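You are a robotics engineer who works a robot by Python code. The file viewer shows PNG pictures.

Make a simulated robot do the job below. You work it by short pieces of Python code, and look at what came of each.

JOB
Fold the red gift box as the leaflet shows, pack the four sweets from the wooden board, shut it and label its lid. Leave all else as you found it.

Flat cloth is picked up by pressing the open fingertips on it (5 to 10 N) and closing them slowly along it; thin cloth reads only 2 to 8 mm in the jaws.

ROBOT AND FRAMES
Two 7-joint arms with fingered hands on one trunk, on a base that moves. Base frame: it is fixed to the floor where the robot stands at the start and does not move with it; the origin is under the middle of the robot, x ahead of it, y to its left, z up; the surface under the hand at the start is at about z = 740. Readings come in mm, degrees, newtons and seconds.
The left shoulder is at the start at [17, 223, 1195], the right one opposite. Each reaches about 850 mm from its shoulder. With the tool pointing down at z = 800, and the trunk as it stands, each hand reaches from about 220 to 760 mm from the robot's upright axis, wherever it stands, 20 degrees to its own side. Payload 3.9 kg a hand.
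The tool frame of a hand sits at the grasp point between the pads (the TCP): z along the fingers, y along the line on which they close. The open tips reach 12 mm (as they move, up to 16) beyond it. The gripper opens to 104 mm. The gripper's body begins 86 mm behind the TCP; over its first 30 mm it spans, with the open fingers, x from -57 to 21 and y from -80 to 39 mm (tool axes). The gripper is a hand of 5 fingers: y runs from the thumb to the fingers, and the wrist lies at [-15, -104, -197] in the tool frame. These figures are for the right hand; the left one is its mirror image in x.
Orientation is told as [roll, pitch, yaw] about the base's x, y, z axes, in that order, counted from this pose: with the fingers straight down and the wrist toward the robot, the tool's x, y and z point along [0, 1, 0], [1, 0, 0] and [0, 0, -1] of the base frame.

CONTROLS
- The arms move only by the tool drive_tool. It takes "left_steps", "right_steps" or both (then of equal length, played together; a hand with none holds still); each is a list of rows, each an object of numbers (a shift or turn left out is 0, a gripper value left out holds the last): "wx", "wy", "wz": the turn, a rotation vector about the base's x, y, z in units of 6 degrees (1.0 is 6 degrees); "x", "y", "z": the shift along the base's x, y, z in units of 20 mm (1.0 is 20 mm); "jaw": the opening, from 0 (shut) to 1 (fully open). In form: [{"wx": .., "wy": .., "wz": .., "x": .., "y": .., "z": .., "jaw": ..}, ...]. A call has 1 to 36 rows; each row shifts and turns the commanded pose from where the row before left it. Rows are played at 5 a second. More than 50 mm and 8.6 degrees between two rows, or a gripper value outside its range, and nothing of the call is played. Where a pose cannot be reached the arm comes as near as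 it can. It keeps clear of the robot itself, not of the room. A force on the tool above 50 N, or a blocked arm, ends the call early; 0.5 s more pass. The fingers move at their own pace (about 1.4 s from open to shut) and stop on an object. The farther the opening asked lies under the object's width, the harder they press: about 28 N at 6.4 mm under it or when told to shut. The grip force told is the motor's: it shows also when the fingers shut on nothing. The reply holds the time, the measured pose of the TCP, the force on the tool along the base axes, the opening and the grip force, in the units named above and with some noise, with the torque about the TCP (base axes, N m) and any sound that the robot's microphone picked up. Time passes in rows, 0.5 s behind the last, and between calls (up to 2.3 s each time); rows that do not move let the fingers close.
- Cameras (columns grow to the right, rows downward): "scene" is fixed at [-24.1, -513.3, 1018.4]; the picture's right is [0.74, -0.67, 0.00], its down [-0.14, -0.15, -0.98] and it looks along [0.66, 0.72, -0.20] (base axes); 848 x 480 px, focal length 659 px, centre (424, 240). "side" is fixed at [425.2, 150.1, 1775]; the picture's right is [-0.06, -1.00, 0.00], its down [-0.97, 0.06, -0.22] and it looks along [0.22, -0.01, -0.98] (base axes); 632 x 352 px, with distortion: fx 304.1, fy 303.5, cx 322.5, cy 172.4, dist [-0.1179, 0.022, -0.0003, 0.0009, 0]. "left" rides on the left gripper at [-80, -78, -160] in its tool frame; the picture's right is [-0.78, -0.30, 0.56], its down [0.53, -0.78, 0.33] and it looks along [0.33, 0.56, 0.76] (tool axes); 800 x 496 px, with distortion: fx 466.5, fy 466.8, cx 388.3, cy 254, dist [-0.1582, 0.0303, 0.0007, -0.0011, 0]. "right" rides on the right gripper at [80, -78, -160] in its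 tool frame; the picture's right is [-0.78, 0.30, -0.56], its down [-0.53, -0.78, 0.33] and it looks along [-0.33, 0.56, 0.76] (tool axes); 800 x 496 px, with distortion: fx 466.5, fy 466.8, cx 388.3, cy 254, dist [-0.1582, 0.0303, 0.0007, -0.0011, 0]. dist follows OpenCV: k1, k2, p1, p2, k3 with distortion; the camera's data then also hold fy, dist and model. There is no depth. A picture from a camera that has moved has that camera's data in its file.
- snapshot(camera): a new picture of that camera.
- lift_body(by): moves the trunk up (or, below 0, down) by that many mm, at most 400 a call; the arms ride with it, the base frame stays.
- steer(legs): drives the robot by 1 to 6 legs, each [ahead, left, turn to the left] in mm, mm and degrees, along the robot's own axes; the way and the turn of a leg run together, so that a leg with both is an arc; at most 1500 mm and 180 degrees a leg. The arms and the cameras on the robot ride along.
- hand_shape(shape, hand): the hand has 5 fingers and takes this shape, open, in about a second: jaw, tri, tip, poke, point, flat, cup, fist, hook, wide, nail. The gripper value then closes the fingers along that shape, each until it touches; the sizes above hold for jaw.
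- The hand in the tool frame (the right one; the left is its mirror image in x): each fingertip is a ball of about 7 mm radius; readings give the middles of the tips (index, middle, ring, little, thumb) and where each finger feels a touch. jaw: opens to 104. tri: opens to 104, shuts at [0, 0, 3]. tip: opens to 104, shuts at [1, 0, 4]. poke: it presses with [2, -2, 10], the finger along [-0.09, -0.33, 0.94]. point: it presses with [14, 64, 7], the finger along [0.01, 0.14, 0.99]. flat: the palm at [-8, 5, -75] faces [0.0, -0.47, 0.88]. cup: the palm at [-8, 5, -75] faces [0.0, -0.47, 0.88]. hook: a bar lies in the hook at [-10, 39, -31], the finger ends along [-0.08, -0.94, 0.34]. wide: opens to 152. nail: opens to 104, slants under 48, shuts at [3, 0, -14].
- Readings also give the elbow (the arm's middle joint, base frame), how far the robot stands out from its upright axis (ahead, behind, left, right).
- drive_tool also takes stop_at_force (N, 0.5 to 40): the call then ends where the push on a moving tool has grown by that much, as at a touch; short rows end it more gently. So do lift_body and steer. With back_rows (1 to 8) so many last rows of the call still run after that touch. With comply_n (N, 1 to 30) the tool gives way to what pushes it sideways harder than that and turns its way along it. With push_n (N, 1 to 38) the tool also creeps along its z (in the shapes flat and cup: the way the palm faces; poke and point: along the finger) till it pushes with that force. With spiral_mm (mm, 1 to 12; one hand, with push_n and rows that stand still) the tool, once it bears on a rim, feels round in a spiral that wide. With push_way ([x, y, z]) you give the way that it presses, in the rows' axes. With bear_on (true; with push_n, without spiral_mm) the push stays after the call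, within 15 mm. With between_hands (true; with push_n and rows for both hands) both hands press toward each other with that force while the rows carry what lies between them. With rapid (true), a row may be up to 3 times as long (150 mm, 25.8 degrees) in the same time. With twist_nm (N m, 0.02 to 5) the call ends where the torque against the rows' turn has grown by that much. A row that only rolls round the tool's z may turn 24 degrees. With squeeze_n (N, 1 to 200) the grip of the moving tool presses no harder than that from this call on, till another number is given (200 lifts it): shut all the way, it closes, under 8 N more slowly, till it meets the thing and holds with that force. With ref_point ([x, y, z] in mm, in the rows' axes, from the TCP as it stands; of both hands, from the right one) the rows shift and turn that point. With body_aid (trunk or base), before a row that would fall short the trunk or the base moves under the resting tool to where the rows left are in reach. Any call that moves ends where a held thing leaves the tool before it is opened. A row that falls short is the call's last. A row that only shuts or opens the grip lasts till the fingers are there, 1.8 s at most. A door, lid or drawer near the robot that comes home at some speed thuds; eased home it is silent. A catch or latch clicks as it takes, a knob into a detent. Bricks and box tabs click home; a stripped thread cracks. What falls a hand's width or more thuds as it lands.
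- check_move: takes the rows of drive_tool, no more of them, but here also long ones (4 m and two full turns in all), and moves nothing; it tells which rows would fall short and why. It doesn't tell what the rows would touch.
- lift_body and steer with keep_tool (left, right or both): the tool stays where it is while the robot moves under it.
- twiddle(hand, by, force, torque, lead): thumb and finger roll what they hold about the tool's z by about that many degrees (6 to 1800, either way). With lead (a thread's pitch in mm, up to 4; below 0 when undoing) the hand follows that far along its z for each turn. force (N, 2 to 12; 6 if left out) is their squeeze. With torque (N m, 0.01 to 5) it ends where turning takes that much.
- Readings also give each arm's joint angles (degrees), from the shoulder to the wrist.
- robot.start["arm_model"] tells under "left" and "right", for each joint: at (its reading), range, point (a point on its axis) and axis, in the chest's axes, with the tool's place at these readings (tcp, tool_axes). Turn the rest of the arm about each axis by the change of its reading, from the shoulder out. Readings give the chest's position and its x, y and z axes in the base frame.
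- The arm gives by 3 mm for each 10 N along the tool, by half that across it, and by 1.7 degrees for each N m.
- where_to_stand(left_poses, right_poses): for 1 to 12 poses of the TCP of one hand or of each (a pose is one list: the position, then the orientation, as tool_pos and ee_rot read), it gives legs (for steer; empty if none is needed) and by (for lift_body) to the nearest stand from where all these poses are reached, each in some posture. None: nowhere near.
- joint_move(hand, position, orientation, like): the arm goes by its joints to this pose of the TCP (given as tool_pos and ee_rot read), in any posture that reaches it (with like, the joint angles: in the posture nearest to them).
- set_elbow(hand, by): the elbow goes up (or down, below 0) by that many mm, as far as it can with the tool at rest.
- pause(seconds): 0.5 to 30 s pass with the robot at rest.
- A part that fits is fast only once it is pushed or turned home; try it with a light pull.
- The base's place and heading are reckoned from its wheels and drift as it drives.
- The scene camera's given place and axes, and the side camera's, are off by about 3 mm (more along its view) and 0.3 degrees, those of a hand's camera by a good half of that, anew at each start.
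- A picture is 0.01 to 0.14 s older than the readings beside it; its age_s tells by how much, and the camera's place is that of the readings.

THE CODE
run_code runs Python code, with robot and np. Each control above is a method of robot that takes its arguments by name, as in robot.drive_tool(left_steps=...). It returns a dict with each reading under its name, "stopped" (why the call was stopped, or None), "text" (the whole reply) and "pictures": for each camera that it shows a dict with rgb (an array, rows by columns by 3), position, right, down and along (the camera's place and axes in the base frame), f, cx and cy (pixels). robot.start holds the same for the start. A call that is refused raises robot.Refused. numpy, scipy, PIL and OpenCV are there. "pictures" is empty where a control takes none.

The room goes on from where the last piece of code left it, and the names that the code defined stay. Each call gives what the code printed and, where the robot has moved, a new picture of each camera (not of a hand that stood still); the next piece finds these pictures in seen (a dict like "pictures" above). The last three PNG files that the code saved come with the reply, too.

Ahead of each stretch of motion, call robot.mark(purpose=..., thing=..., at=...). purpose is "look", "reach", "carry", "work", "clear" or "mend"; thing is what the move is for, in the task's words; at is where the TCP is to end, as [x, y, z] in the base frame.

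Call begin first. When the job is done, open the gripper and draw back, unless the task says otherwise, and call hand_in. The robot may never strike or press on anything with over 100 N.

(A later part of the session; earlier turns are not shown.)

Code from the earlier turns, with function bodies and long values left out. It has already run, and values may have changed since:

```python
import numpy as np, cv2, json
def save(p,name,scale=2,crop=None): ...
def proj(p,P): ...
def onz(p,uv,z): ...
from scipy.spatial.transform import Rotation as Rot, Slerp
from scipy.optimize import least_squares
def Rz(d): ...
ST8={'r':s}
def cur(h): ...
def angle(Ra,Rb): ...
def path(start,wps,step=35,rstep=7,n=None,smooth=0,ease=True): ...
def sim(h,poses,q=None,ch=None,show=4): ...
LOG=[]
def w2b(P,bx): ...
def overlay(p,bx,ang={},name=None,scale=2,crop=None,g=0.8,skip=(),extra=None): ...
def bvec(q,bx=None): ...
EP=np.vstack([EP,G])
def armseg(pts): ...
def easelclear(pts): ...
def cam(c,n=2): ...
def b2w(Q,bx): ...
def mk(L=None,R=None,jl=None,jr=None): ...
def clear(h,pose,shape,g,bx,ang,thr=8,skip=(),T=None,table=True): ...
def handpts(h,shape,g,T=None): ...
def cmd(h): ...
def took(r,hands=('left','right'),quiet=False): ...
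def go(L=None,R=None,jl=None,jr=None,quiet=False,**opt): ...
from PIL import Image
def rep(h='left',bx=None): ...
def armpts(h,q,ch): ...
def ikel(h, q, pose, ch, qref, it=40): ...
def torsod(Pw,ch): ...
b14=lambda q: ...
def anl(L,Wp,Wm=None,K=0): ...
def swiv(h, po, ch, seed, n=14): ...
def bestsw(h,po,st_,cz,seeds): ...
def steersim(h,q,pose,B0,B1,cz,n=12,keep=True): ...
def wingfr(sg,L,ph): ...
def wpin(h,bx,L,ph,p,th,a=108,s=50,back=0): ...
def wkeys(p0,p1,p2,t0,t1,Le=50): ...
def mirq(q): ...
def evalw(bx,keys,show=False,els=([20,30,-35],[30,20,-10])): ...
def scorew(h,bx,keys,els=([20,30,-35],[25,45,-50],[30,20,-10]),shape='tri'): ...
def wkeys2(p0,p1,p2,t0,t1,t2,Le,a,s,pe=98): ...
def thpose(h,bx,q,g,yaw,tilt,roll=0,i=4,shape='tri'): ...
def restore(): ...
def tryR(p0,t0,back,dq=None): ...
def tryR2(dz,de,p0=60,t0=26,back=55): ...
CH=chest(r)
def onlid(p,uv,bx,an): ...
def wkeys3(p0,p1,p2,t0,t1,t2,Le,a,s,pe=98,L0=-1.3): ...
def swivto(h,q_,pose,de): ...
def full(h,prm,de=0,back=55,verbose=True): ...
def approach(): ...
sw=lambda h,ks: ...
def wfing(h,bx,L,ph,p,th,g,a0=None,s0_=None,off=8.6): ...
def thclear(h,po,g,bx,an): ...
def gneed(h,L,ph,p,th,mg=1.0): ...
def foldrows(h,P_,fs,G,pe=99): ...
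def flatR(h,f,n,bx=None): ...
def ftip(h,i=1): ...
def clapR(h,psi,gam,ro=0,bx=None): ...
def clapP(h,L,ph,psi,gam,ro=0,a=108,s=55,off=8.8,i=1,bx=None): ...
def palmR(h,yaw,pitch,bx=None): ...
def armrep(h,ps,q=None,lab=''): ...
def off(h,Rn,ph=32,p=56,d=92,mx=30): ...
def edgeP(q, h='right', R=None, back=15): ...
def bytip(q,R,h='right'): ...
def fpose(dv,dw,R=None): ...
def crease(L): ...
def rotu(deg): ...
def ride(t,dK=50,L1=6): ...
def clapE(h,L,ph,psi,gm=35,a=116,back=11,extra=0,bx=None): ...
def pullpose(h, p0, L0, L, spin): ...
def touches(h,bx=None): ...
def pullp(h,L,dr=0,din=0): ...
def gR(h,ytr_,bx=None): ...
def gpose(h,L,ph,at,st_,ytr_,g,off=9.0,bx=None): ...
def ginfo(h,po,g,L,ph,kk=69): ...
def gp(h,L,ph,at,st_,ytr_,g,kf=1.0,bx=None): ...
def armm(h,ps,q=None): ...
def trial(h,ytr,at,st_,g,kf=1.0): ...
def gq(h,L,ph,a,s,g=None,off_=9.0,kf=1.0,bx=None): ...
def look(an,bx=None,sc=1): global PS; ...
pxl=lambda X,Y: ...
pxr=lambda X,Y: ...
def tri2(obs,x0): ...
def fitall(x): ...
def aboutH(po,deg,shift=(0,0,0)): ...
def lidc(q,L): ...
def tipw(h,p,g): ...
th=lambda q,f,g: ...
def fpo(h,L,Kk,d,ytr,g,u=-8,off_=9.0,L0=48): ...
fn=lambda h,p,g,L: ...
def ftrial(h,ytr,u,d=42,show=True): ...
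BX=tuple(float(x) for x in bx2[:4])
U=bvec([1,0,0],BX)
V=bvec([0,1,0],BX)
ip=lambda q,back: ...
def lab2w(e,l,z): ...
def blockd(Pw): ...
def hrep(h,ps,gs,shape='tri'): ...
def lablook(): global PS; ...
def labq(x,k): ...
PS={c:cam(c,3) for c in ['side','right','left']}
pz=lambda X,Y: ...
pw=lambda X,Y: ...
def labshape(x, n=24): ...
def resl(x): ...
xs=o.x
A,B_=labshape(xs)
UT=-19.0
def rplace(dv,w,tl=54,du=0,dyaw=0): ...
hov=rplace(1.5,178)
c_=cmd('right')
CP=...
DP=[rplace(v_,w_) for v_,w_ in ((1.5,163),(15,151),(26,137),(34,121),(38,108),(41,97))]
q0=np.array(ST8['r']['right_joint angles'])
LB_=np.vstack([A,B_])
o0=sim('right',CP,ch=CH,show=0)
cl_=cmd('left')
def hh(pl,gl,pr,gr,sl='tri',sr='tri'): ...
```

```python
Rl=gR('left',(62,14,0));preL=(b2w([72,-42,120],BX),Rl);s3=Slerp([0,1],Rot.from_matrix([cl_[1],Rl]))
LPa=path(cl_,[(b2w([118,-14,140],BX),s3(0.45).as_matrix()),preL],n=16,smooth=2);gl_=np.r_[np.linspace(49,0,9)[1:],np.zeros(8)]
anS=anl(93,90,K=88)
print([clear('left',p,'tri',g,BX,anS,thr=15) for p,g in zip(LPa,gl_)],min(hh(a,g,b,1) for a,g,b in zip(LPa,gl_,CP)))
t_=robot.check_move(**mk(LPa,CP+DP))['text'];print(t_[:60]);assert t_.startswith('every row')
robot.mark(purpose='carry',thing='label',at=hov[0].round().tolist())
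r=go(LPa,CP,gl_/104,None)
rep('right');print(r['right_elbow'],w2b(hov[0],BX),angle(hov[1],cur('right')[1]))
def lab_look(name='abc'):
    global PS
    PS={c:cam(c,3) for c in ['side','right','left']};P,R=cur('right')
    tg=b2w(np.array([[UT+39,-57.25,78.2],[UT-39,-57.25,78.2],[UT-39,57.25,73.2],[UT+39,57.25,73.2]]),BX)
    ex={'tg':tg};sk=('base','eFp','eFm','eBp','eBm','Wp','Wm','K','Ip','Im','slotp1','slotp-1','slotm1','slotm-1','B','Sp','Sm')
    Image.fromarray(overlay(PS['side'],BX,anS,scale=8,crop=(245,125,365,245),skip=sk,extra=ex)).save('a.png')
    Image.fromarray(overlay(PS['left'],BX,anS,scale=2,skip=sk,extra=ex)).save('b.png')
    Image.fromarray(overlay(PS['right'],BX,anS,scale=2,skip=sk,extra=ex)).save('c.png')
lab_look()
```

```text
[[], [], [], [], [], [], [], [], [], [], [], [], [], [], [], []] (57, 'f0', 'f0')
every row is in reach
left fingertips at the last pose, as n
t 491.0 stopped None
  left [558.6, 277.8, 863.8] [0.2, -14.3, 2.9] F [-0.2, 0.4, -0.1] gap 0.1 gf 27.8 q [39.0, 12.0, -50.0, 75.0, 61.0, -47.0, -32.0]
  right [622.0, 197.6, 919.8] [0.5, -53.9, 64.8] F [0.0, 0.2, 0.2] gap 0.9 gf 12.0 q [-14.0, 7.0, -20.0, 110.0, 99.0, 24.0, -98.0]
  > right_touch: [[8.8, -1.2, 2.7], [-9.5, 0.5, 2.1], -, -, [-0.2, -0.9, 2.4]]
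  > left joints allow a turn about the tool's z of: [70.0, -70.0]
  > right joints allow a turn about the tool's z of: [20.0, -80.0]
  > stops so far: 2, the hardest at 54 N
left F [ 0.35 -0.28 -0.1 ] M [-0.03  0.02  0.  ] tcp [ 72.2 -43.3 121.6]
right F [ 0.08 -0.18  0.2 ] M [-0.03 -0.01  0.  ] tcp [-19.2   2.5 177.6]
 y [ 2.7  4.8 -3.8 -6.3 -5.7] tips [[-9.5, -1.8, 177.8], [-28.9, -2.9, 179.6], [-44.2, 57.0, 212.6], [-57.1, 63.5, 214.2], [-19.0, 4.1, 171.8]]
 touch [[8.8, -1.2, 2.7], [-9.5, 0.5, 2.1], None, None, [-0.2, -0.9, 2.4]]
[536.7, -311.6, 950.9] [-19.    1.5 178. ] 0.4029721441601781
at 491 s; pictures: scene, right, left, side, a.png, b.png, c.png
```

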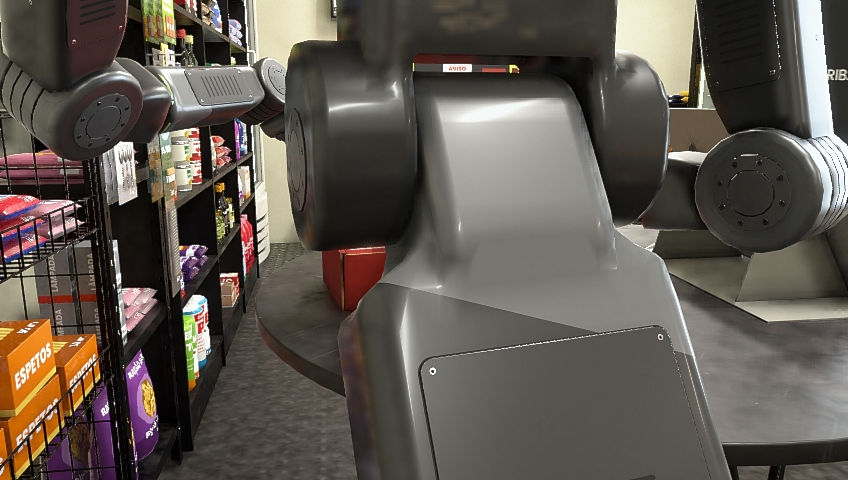

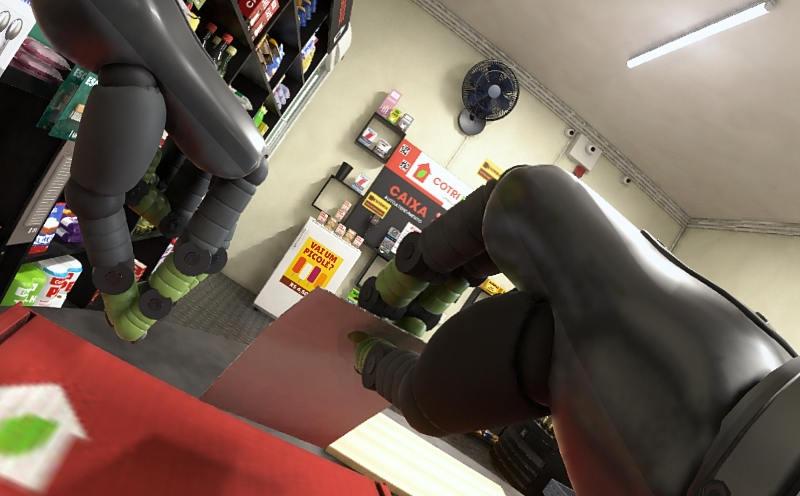

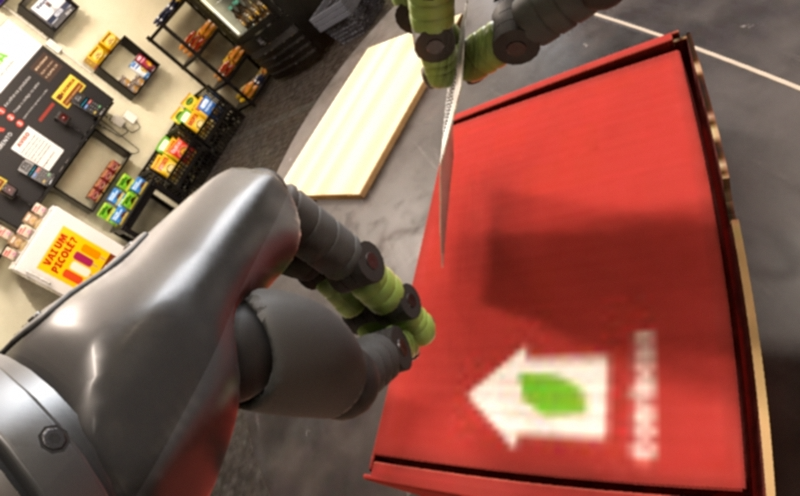

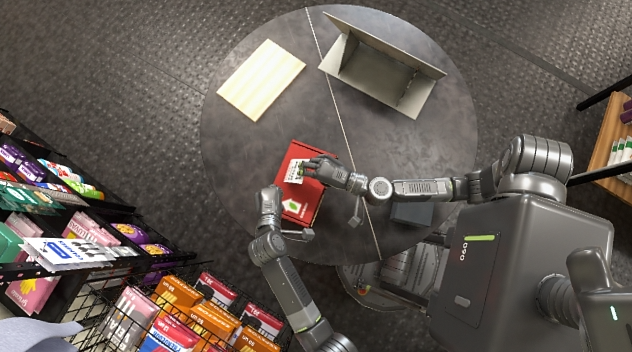

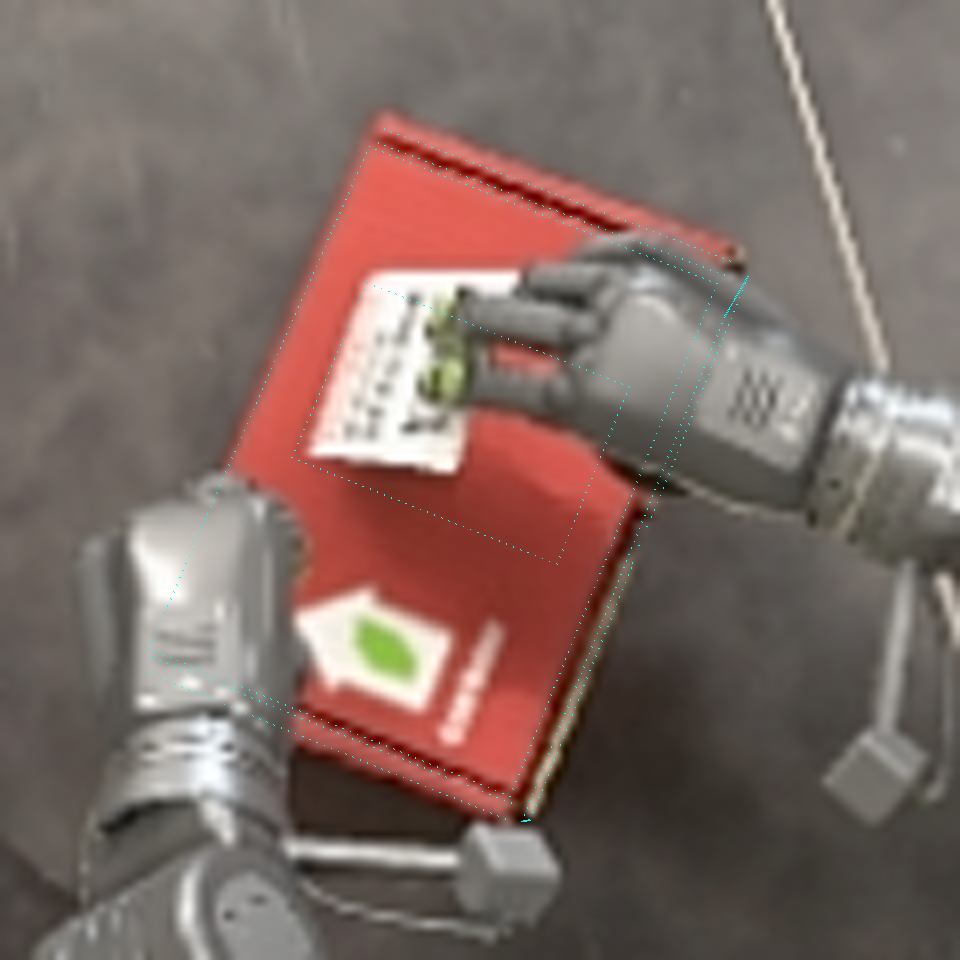

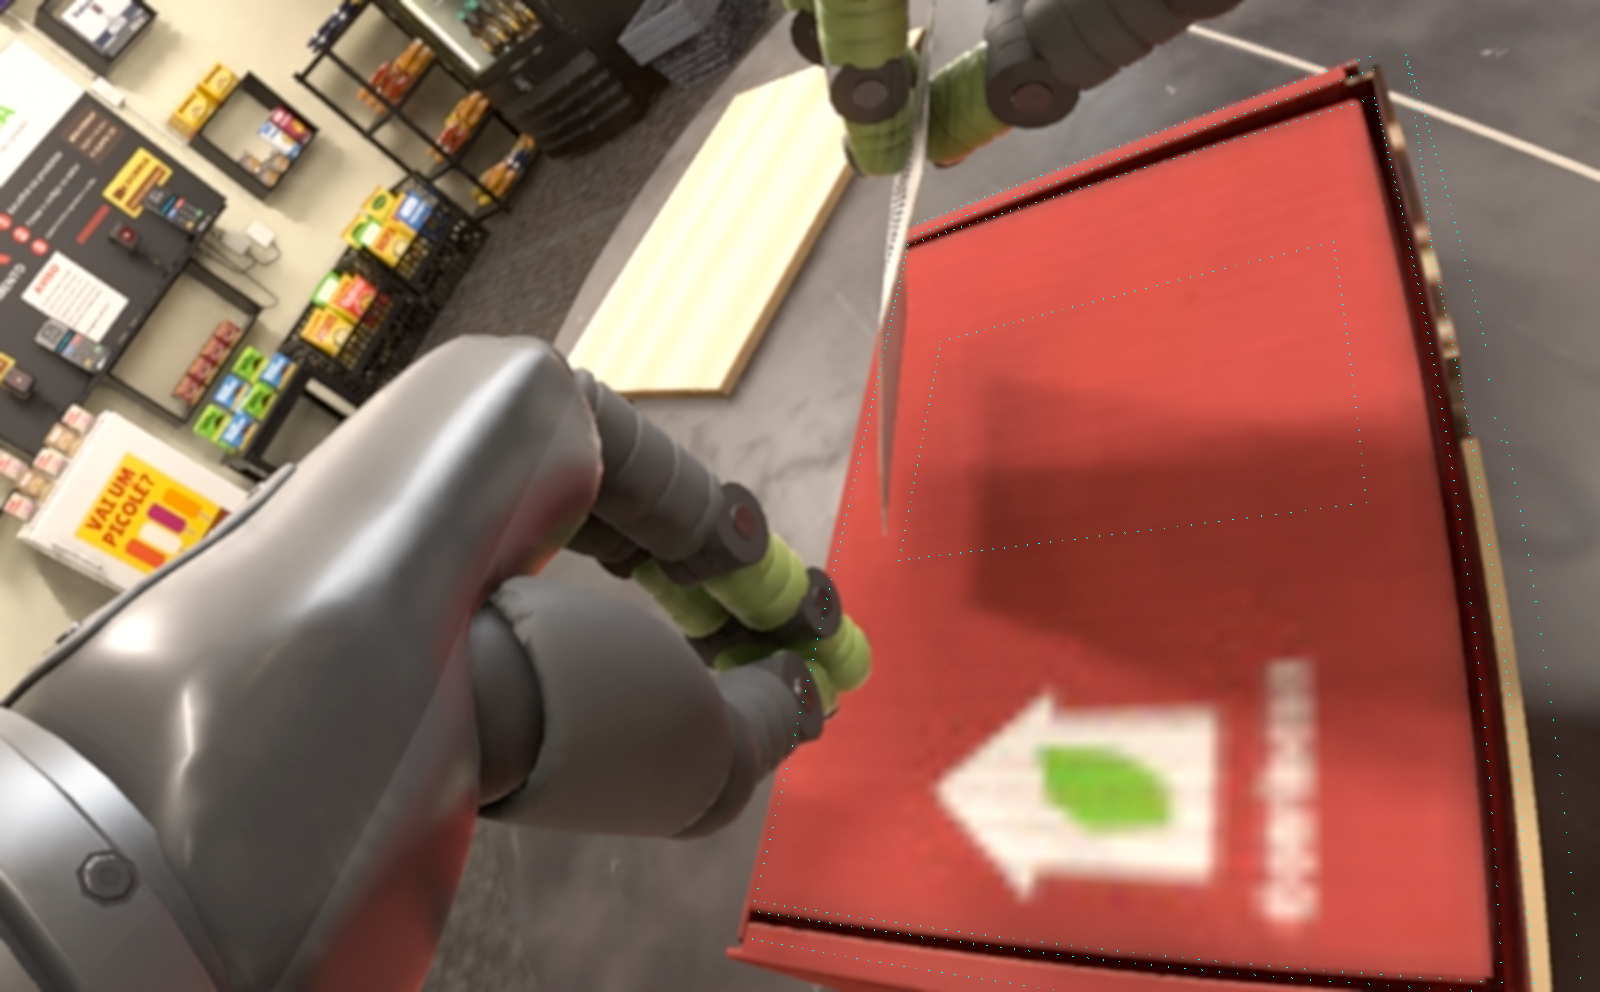

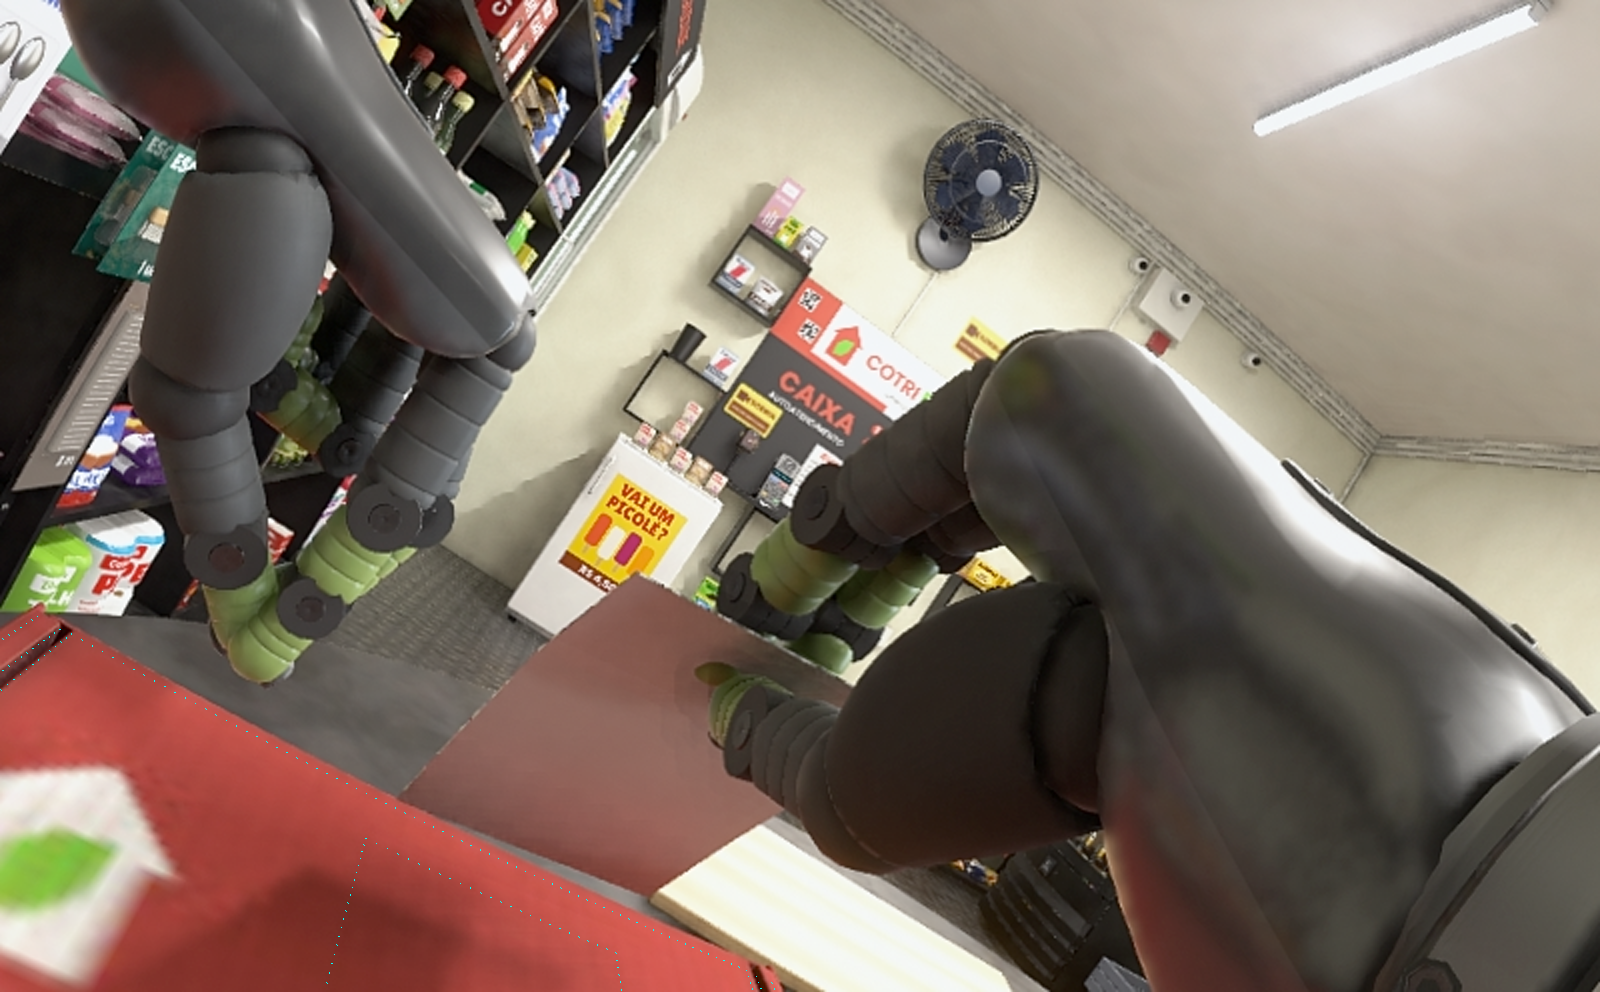

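```python
h2=lambda X,Y:np.array([(X+.5)/2-.5,(Y+.5)/2-.5]);s8=lambda X,Y:np.array([245+(X+.5)/8-.5,125+(Y+.5)/8-.5])
def lidq(x,su,front):
    du,dv,yaw,wb,wf=x[:5];q=np.array([su*112.3,(76.0 if front else -79.0),0])@Rz(yaw).T+[du,dv,wf if front else wb];return b2w(q,BX)
OB=[('left',1,0,h2(752,921)),('left',-1,0,h2(908,247)),('left',-1,1,h2(1362,100)),('left',1,1,h2(1492,977)),('right',1,0,h2(66,633)),('right',-1,0,h2(750,968))]
o=least_squares(lambda x:np.concatenate([proj(PS[c],lidq(x,su,f)[None])[0]-uv for c,su,f,uv in OB]),[0,0,0,79,73]);xl=o.x;print('lid',xl.round(1),o.fun.round(1))
print('label far-left',tri2([(PS['left'],h2(885,537)),(PS['right'],h2(403,795))],[20,-57,93]))
o=least_squares(lambda x:np.r_[proj(PS['left'],b2w([x[0],x[1],x[2]],BX)[None])[0]-h2(885,537),proj(PS['right'],b2w([x[0],x[1],x[2]],BX)[None])[0]-h2(403,795),proj(PS['right'],b2w([x[0]-78*np.cos(x[3]),x[1]-78*np.sin(x[3]),x[2]],BX)[None])[0]-h2(645,891)],[20,-57,93,0]);print(o.x[:3].round(1),np.degrees(o.x[3]).round(1),o.fun.round(1))
onw=lambda uv,w:w2b(onz(PS['side'],uv,BX[2]+w),BX).round(1)
print('side: label',onw(s8(306,455),93),onw(s8(368,271),93),'lid',onw(s8(375,143),79),onw(s8(505,793),73))
```

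```text
lid [ 0.3 -3.1  0.4 76.4 72. ] [-0.  -7.6 -3.1  2.2  1.  -1.2  1.8  2.3  0.4  0.4 -5.5 -0.8]
label far-left (array([ 20.2, -52.4,  94.3]), array([-2.3, -4.7, -4.8,  1.5]))
[ 20.3 -51.5  95.4] 8.9 [-2.1 -5.7 -4.1  0.6 -1.9  0.8]
side: label [ 19.1 -49.2  93. ] [-59.4 -55.8  93. ] lid [-113.8  -77.4   79. ] [111.8  72.6  73. ]
at 491 s; pictures: none, as the robot has not moved
```

```python
save(PS['right'],'a.png',scale=5,crop=(185,265,425,470));save(PS['left'],'b.png',scale=4,crop=(380,0,520,290));save(cam('side',6),'c.png',scale=20,crop=(275,150,320,195))
r=robot.check_move(right_steps=[{}]) if 0 else None
print([ (l['time'],l['right_fingertips'][0],l['right_fingertips'][1],l['right_fingertips'][4]) for l in LOG[-4:]])
```

```text
[(482.2, [9.3, 7.4, 5.3], [-9.0, 8.6, 4.6], [-0.4, -5.5, 2.6]), (484.3, [8.9, 5.4, 3.4], [-9.7, 4.8, 3.1], [0.3, -4.9, 1.1]), (486.2, [8.9, 5.4, 3.4], [-9.7, 4.8, 3.1], [0.3, -4.9, 1.1]), (491.0, [9.7, 2.7, 3.4], [-9.7, 4.8, 3.1], [0.2, -5.7, 2.1])]
at 491 s; pictures: a.png, b.png, c.png
```

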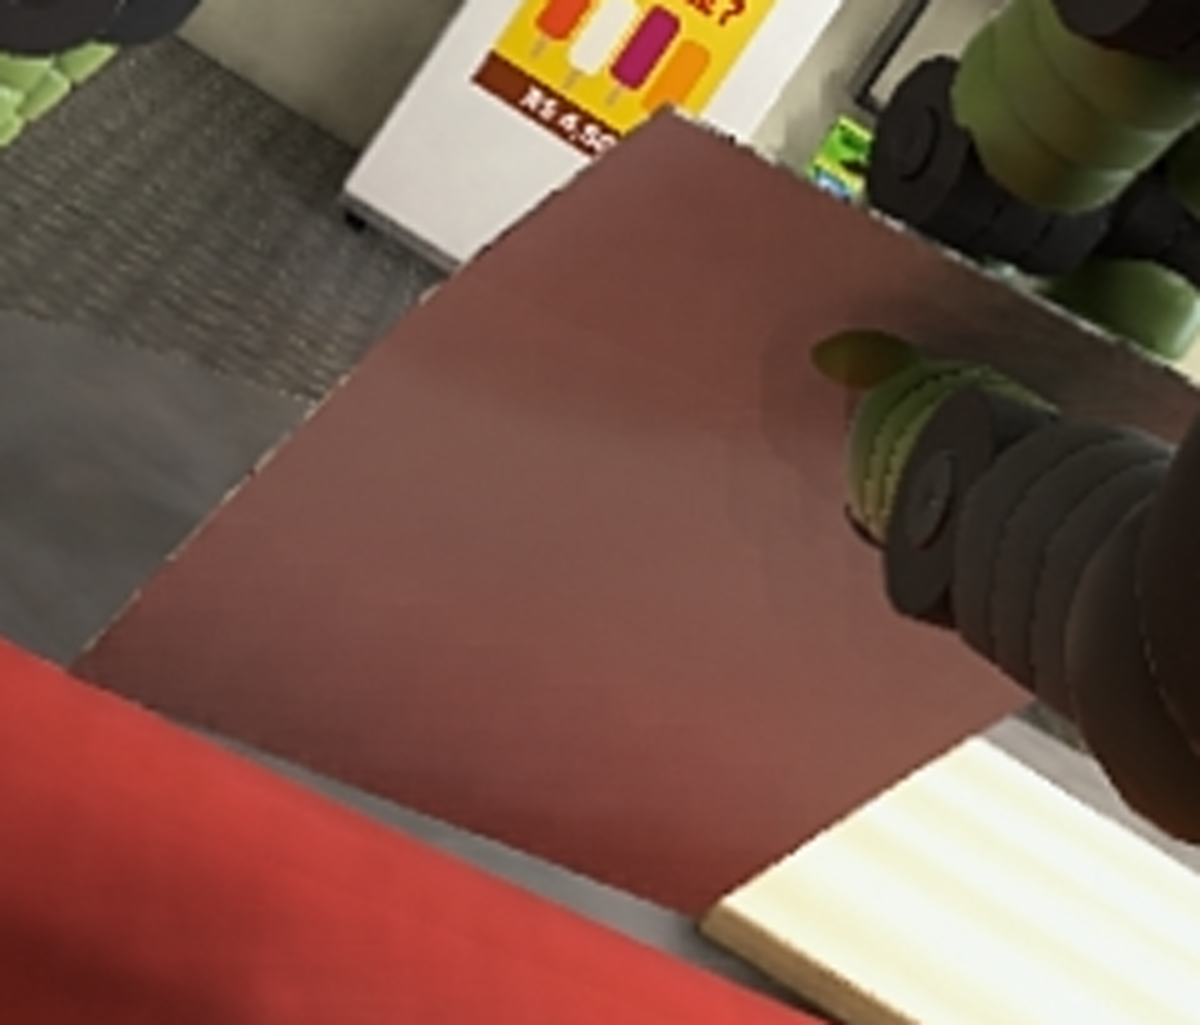

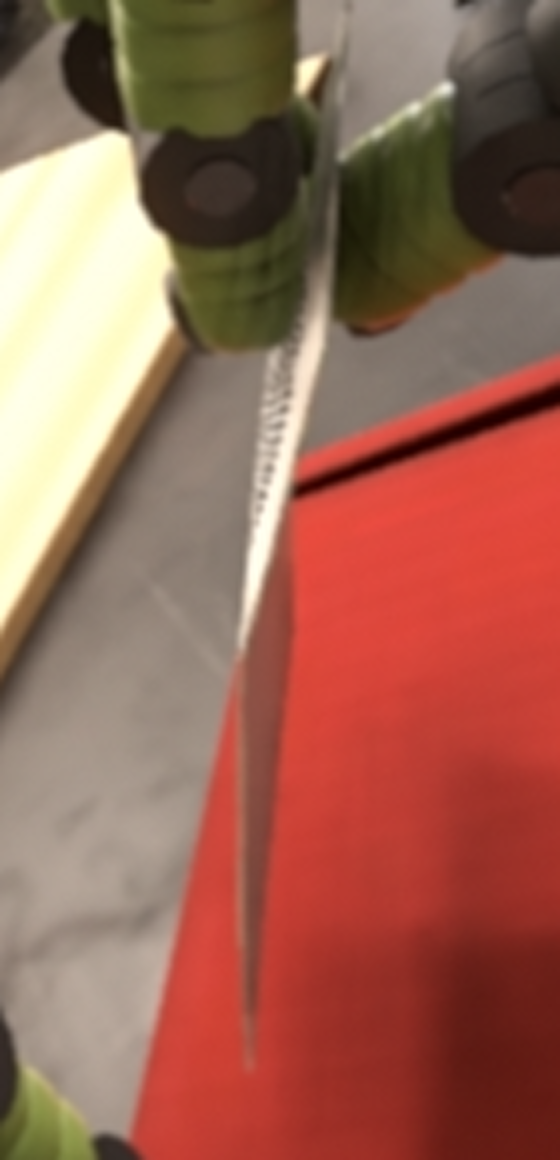

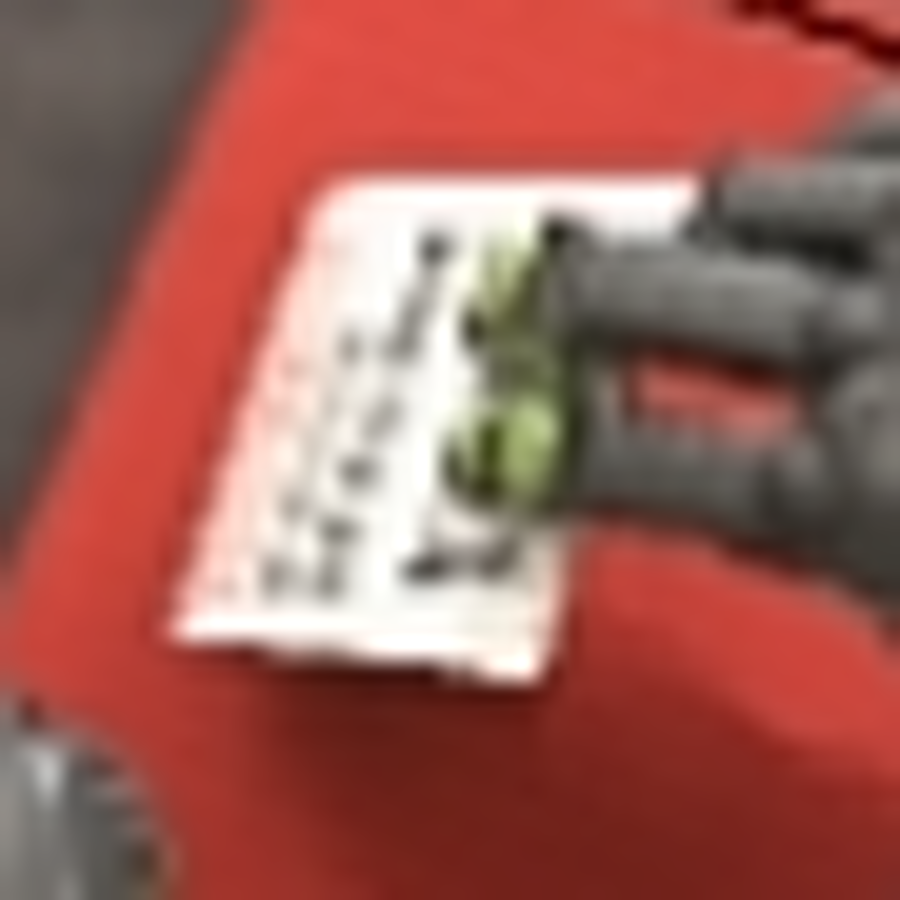

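```python
p20=lambda X,Y:np.array([275+(X+.5)/20-.5,150+(Y+.5)/20-.5]);pl4=lambda X,Y:np.array([380+(X+.5)/4-.5,(Y+.5)/4-.5])
P0,R0c=cur('right')
def resl2(x):
    A,B_=labshape(x);A=P0+A@R0c.T;B_=P0+B_@R0c.T;dd=np.array([x[7],x[8],0]);dl=np.array(x[9:12])
    h_=[proj(PS['right'],q[None])[0]-uv for q,uv in ((A[0],pz(668,103)),(A[-1],pz(69,670)),(B_[-1],pz(697,914)))]
    s_=[1.2*(proj(PS['side'],(q+dd)[None])[0]-uv) for q,uv in ((A[0],p20(543,688)),(A[-1],p20(160,637)),(B_[-1],p20(322,174)))]
    l_=[0.7*(proj(PS['left'],(q+dl)[None])[0]-uv) for q,uv in ((A[-1],pl4(250,1075)),(B_[-1],pl4(293,625)))]
    n_=Rot.from_rotvec(np.radians(x[3:6])).as_matrix()[:,1]
    return np.r_[np.concatenate(h_),np.concatenate(s_),np.concatenate(l_),0.8*(np.array([0,-0.5,3])-x[:3])@n_,0.3*(x[7]+1),0.3*(x[8]+5),0.4*dl]
o=least_squares(resl2,np.r_[xs,0,0,0]);xs2=o.x;print(xs2.round(1),o.fun.round(1))
A,B_=labshape(xs2);Ab=w2b(P0+A@R0c.T,BX);Bb=w2b(P0+B_@R0c.T,BX);print('near',Ab[0].round(1),Bb[0].round(1),'far',Ab[-1].round(1),Bb[-1].round(1))
wd=(Ab[-1]-Bb[-1])/78;print('width dir: azimuth',np.degrees(np.arctan2(wd[1],wd[0])).round(1),'elev',np.degrees(np.arcsin(wd[2])).round(1))
```

```text
[ -2.3   3.7 -12.1  15.1   1.6  -5.    4.4  -2.3  -5.6  -2.2  -0.7  -2.3] [-0.   0.1 -0.7 -0.2  0.6  0.2 -0.7 -0.7  0.6  0.2 -0.   0.3 -0.1 -0.3
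 -0.2  0.1  0.1 -0.4 -0.2 -0.9 -0.3 -0.9]
near [ 17.2  13.4 186.2] [-60.4   6.7 189.2] far [ 19.4 -54.3  93.9] [-58.2 -60.9  96.9]
width dir: azimuth 4.9 elev -2.2
at 491 s; pictures: none, as the robot has not moved
```

```python
wdw=bvec(wd/np.linalg.norm(wd));ax=np.cross(wdw,U);Rc=Rot.from_rotvec(ax/np.linalg.norm(ax)*np.arcsin(np.linalg.norm(ax))).as_matrix();RP=Rc@cur('right')[1]
far=((A[-1]+B_[-1])/2);near=(A[0]+B_[0])/2;f_=lambda a:np.array([a@U,a@V,a[2]]);print('far rel',f_(RP@far).round(1),'near rel',f_(RP@near).round(1))
UT=-20.0;u0=UT-f_(RP@far)[0]
DP=[(b2w([u0,v_,w_],BX),RP) for v_,w_ in ((-2.5,168),(-2.5,160),(4,155),(10.5,149),(21,135.5),(28.3,120),(32,107),(34.5,96.5))]
print([clear('right',p,'tri',1,BX,anS,thr=14) for p in DP[-3:]]);hrep('right',DP[-3:],1);o=armrep('right',DP);print([round(blockd(armseg(x[3])).min()) for x in o])
t_=robot.check_move(**mk(None,DP))['text'];print(t_[:300]);assert t_.startswith('every row')
robot.mark(purpose='carry',thing='label',at=DP[-1][0].round().tolist())
r=go(None,DP)
rep('right');print(r['right_elbow'],w2b(DP[-1][0],BX),angle(RP,cur('right')[1]))
lab_look()
```

```text
far rel [ -2.1 -59.9 -82.3] near rel [-2.1  7.8 10. ]
[[], [], [(7, 'th', 'L'), (10, 'th', 'F')]]
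    block [53, 40, 31]
    table [106, 93, 82]
    easel [360, 360, 360]
    box [31, 18, 8]
    torso [51, 50, 52]
 right err 0 margin 26 |q6| 27 easel 334 rack 586 block 59 torso 24 q [-15.   9. -27.  96.  74.  38. -67.] elb [ 543. -321.  952.]
[130, 124, 120, 116, 104, 91, 80, 70]
every row is in reach
right fingertips at the last pose, as now bent (base frame): [[602.0, 177.0, 840.0], [619.0, 169.0, 841.0], [603.0, 109.0, 873.0], [611.0, 97.0, 875.0], [606.0, 168.0, 833.0]]
t 493.1 stopped None
  right [607.8, 167.8, 838.7] [3.8, -53.7, 57.2] F [0.5, -0.8, 0.0] gap 0.8 gf 12.3 q [-13.0, 13.0, -32.0, 96.0, 80.0, 43.0, -69.0]
  > right_touch: [[9.5, -1.1, 3.2], [-9.3, 0.0, 1.6], -, -, [-0.5, -0.7, 1.3]]
  > right joints allow a turn about the tool's z of: [40.0, -100.0]
  > stops so far: 2, the hardest at 54 N
left F [0.01 0.22 0.1 ] M [-0.02  0.05 -0.05] tcp [ 72.8 -44.7 122. ]
right F [-0.79  0.51  0.  ] M [ 0.02 -0.02  0.01] tcp [-19.   35.5  96.5]
 y [ 2.7  4.8 -3.8 -6.3 -5.7] tips [[-9.7, 30.4, 97.0], [-29.1, 31.0, 98.2], [-40.4, 91.9, 130.8], [-52.7, 99.5, 132.0], [-18.4, 37.1, 90.7]]
 touch [[9.5, -1.1, 3.2], [-9.3, 0.0, 1.6], None, None, [-0.5, -0.7, 1.3]]
[565.3, -317.7, 955.7] [-17.86559962  34.5         96.5       ] 0.26674275851127965
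at 493 s; pictures: scene, right, side, a.png, b.png, c.png
```

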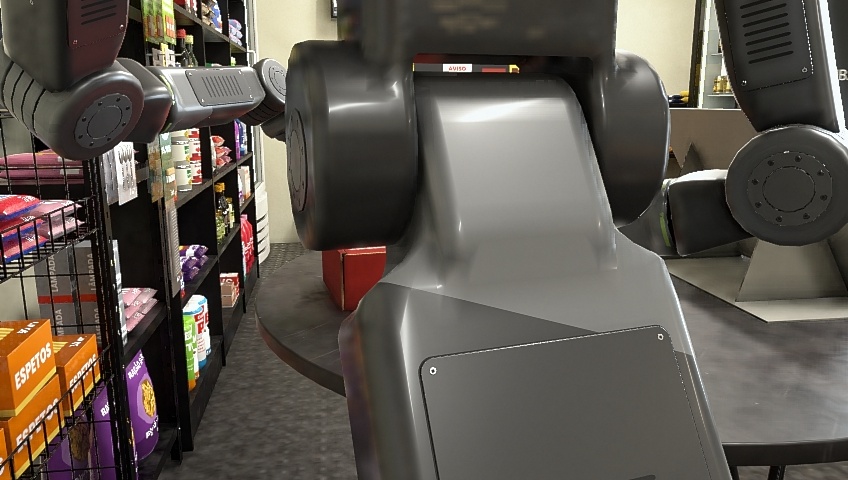

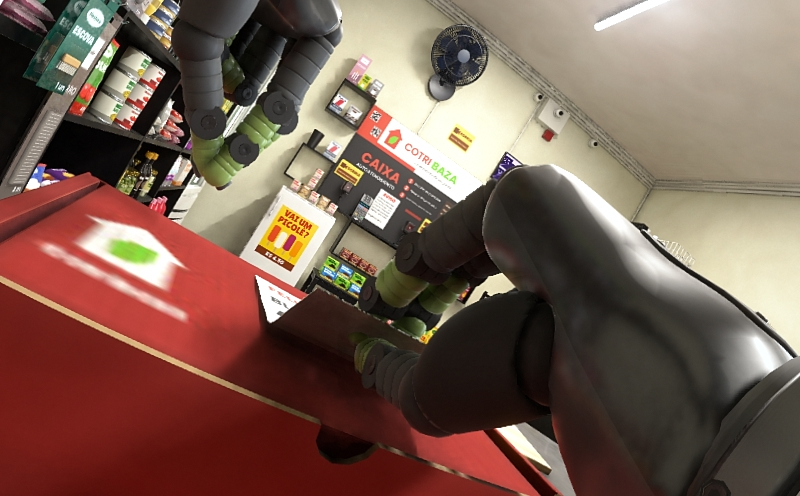

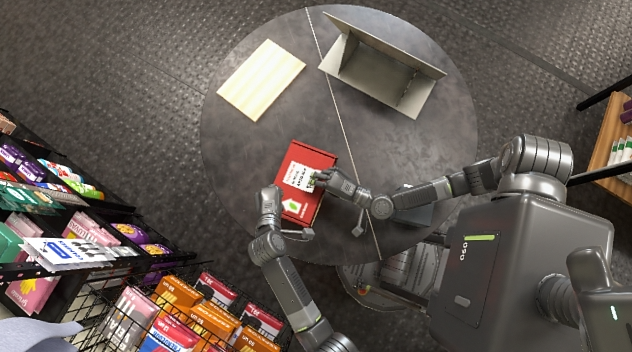

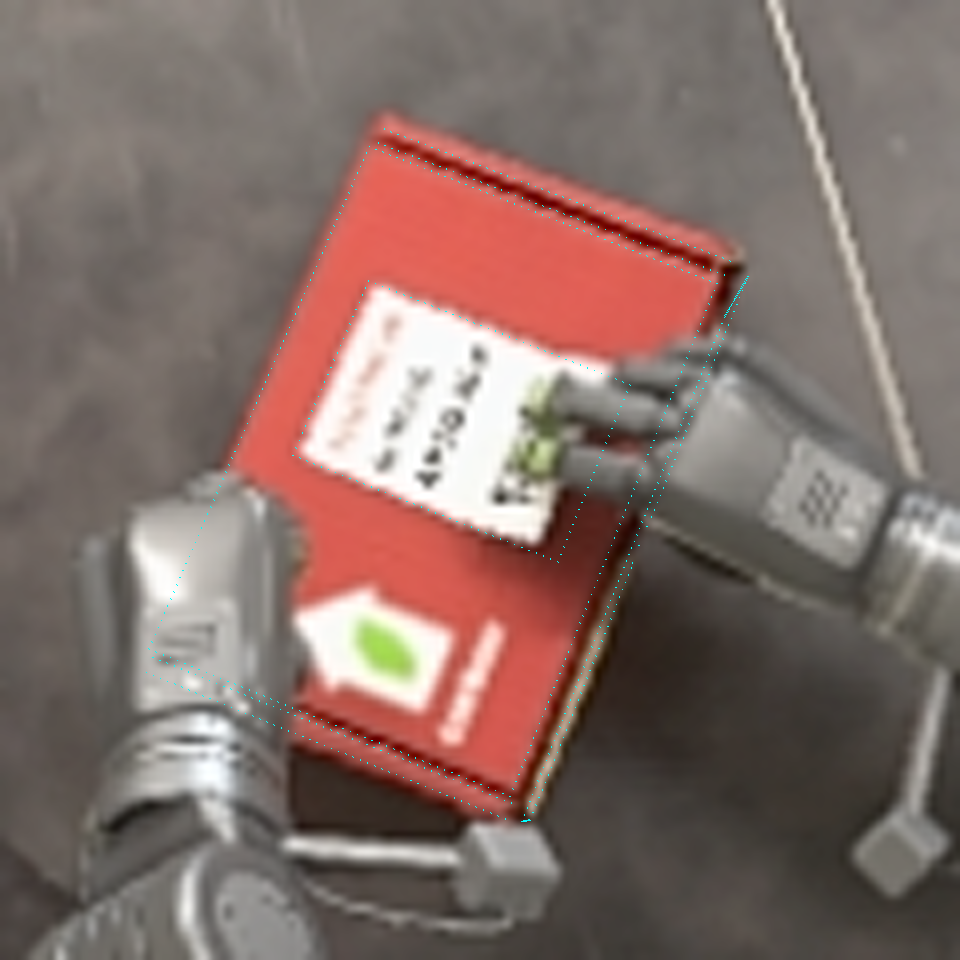

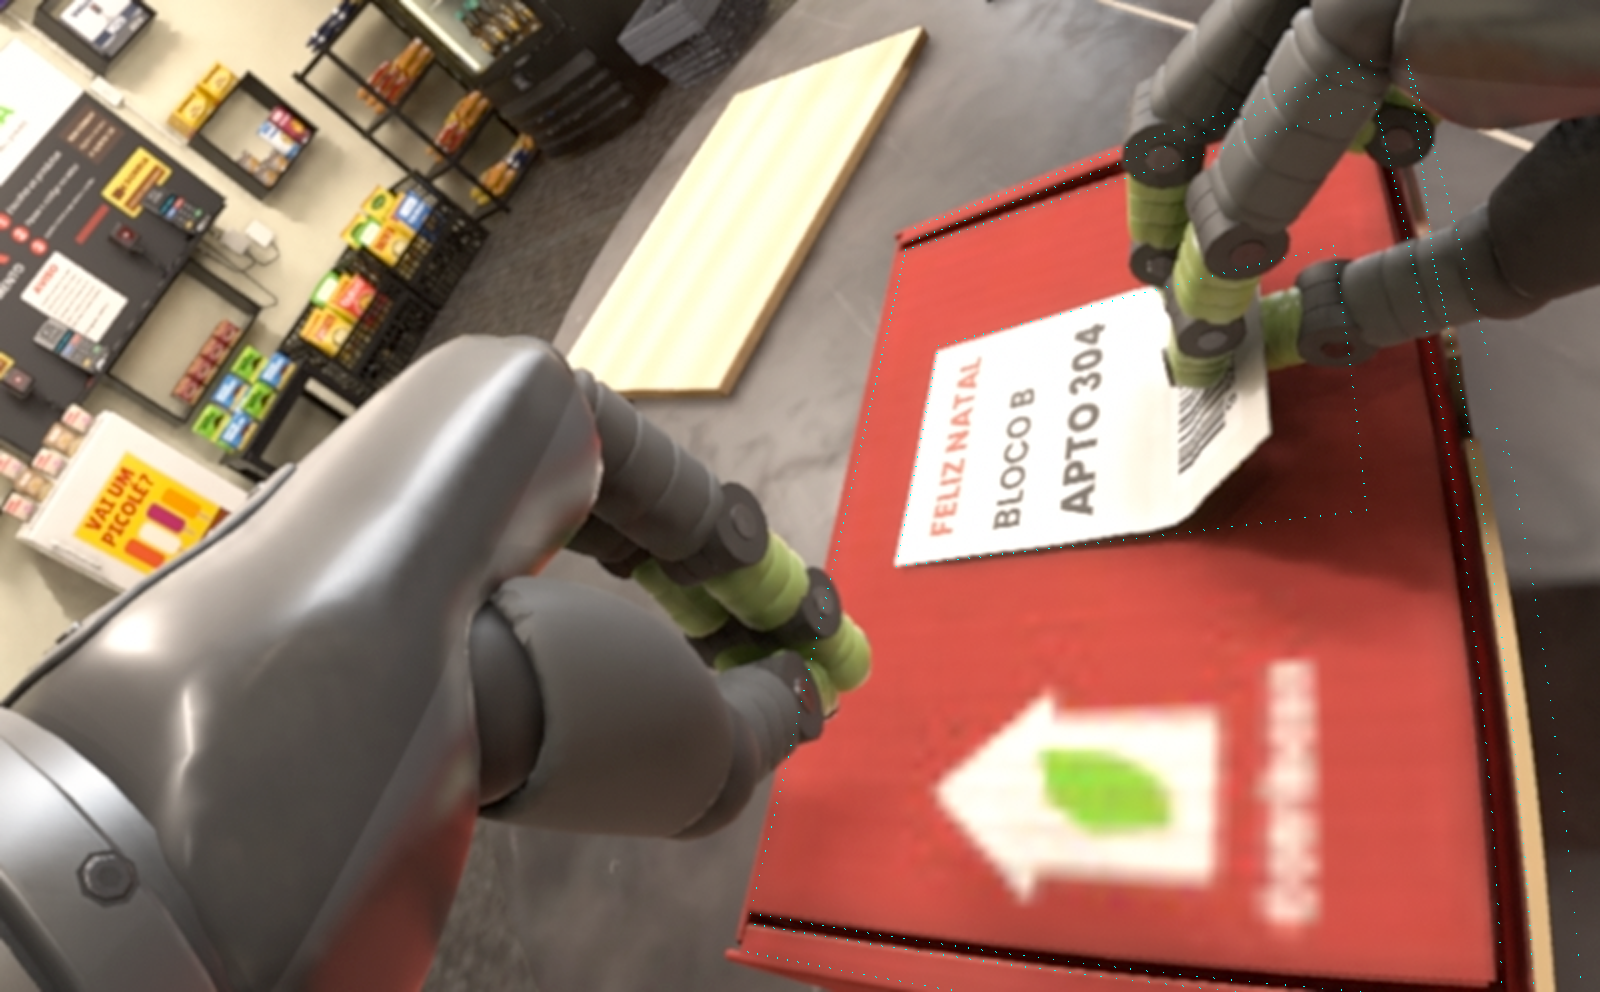

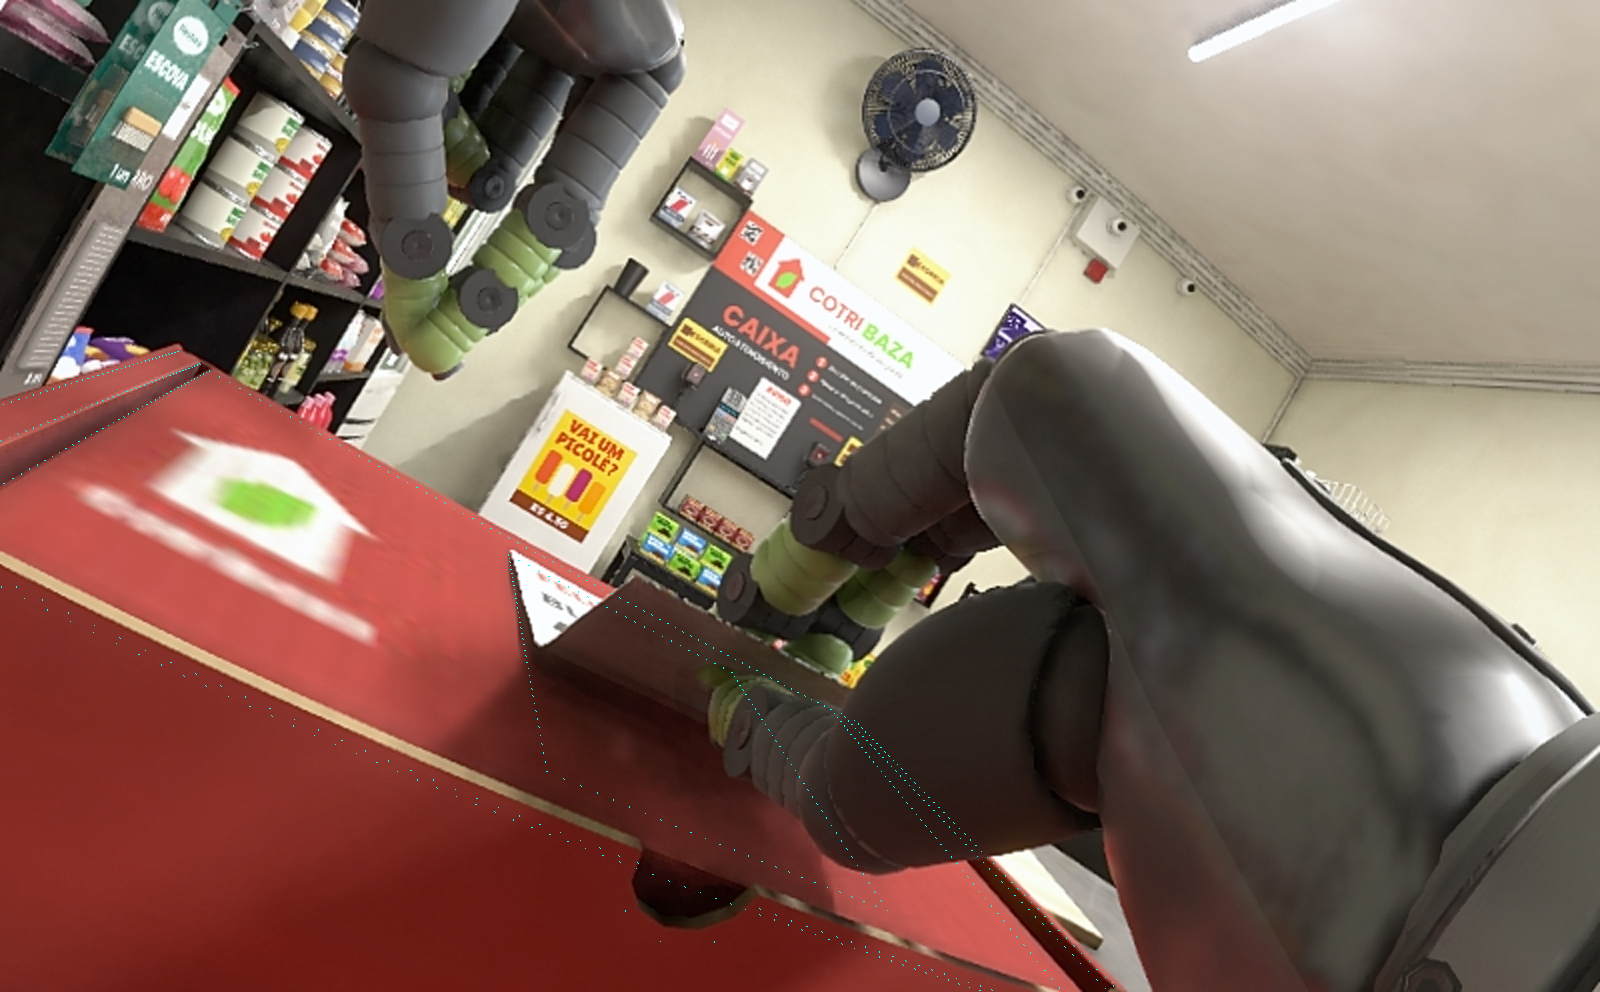

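```python
TL=np.array(ST8['r']['left_fingertips'])[[0,1,4]];cl_=cmd('left');print(TL,(TL@Rl.T).round(1))
low=(TL@Rl.T)[:,2].min();cen=(TL@Rl.T).mean(0)*[1,1,0]
lidw=lambda v:77.3-(v+57)*0.036
lp=lambda u,v,gap:(b2w([u,v,lidw(v)+7.3+gap-low],BX)-cen,Rl)
LT=path(cl_,[lp(10,-42,20),lp(-20,-42,4)],n=5,smooth=1)
print([hh(p,0,cur('right'),1) for p in LT[-2:]]);t_=robot.check_move(**mk(LT,None))['text'];assert t_.startswith('every row'),t_
robot.mark(purpose='work',thing='label (press its far end on the lid)',at=lp(-20,-42,0)[0].round().tolist())
r=go(LT,None,quiet=True)
r=robot.drive_tool(left_steps=[{}]*3,push_n=6,bear_on=True);took(r,['left']);rep('left')
```

```text
[[-8.9  1.   4.1]
 [ 9.8  0.6  2.6]
 [ 0.3  0.2  0.8]] [[ 2.4 -8.8 -3.7]
 [ 0.7  9.8 -2.4]
 [ 0.4  0.3 -0.7]]
[(46, 'th', 'f0'), (39, 'th', 'f0')]
t 496.1 stopped None
  left [639.1, 235.3, 831.3] [-0.1, -14.1, 2.7] F [-2.1, 0.1, 6.6] gap 0.1 gf 28.2 q [40.0, -1.0, -54.0, 60.0, 56.0, -41.0, -32.0]
  > left_mean force: [-1.07, -0.48, 3.17]
  > left_still pressing with: 6
  > right_mean force: [0.79, 0.52, -0.01]
  > right_touch: [[9.4, -2.1, 3.1], [-9.9, 0.5, 3.1], -, -, [0.5, -1.4, 2.8]]
  > left joints allow a turn about the tool's z of: [40.0, -40.0]
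  > stops so far: 2, the hardest at 54 N
left F [1.94 0.8  6.6 ] M [-0.    0.01 -0.04] tcp [-18.7 -38.9  89.1]
right F [-0.24 -0.66 -0.8 ] M [ 0.    0.   -0.02] tcp [-18.3  34.9  98.6]
 y [ 2.5  0.6 -4.4 -6.1  0.2] tips [[-26.0, -32.7, 85.6], [-15.3, -48.2, 86.7], [10.9, -51.8, 151.3], [19.0, -61.7, 155.0], [-18.9, -39.4, 88.4]]
 touch None
at 496 s; pictures: scene, left, side
```

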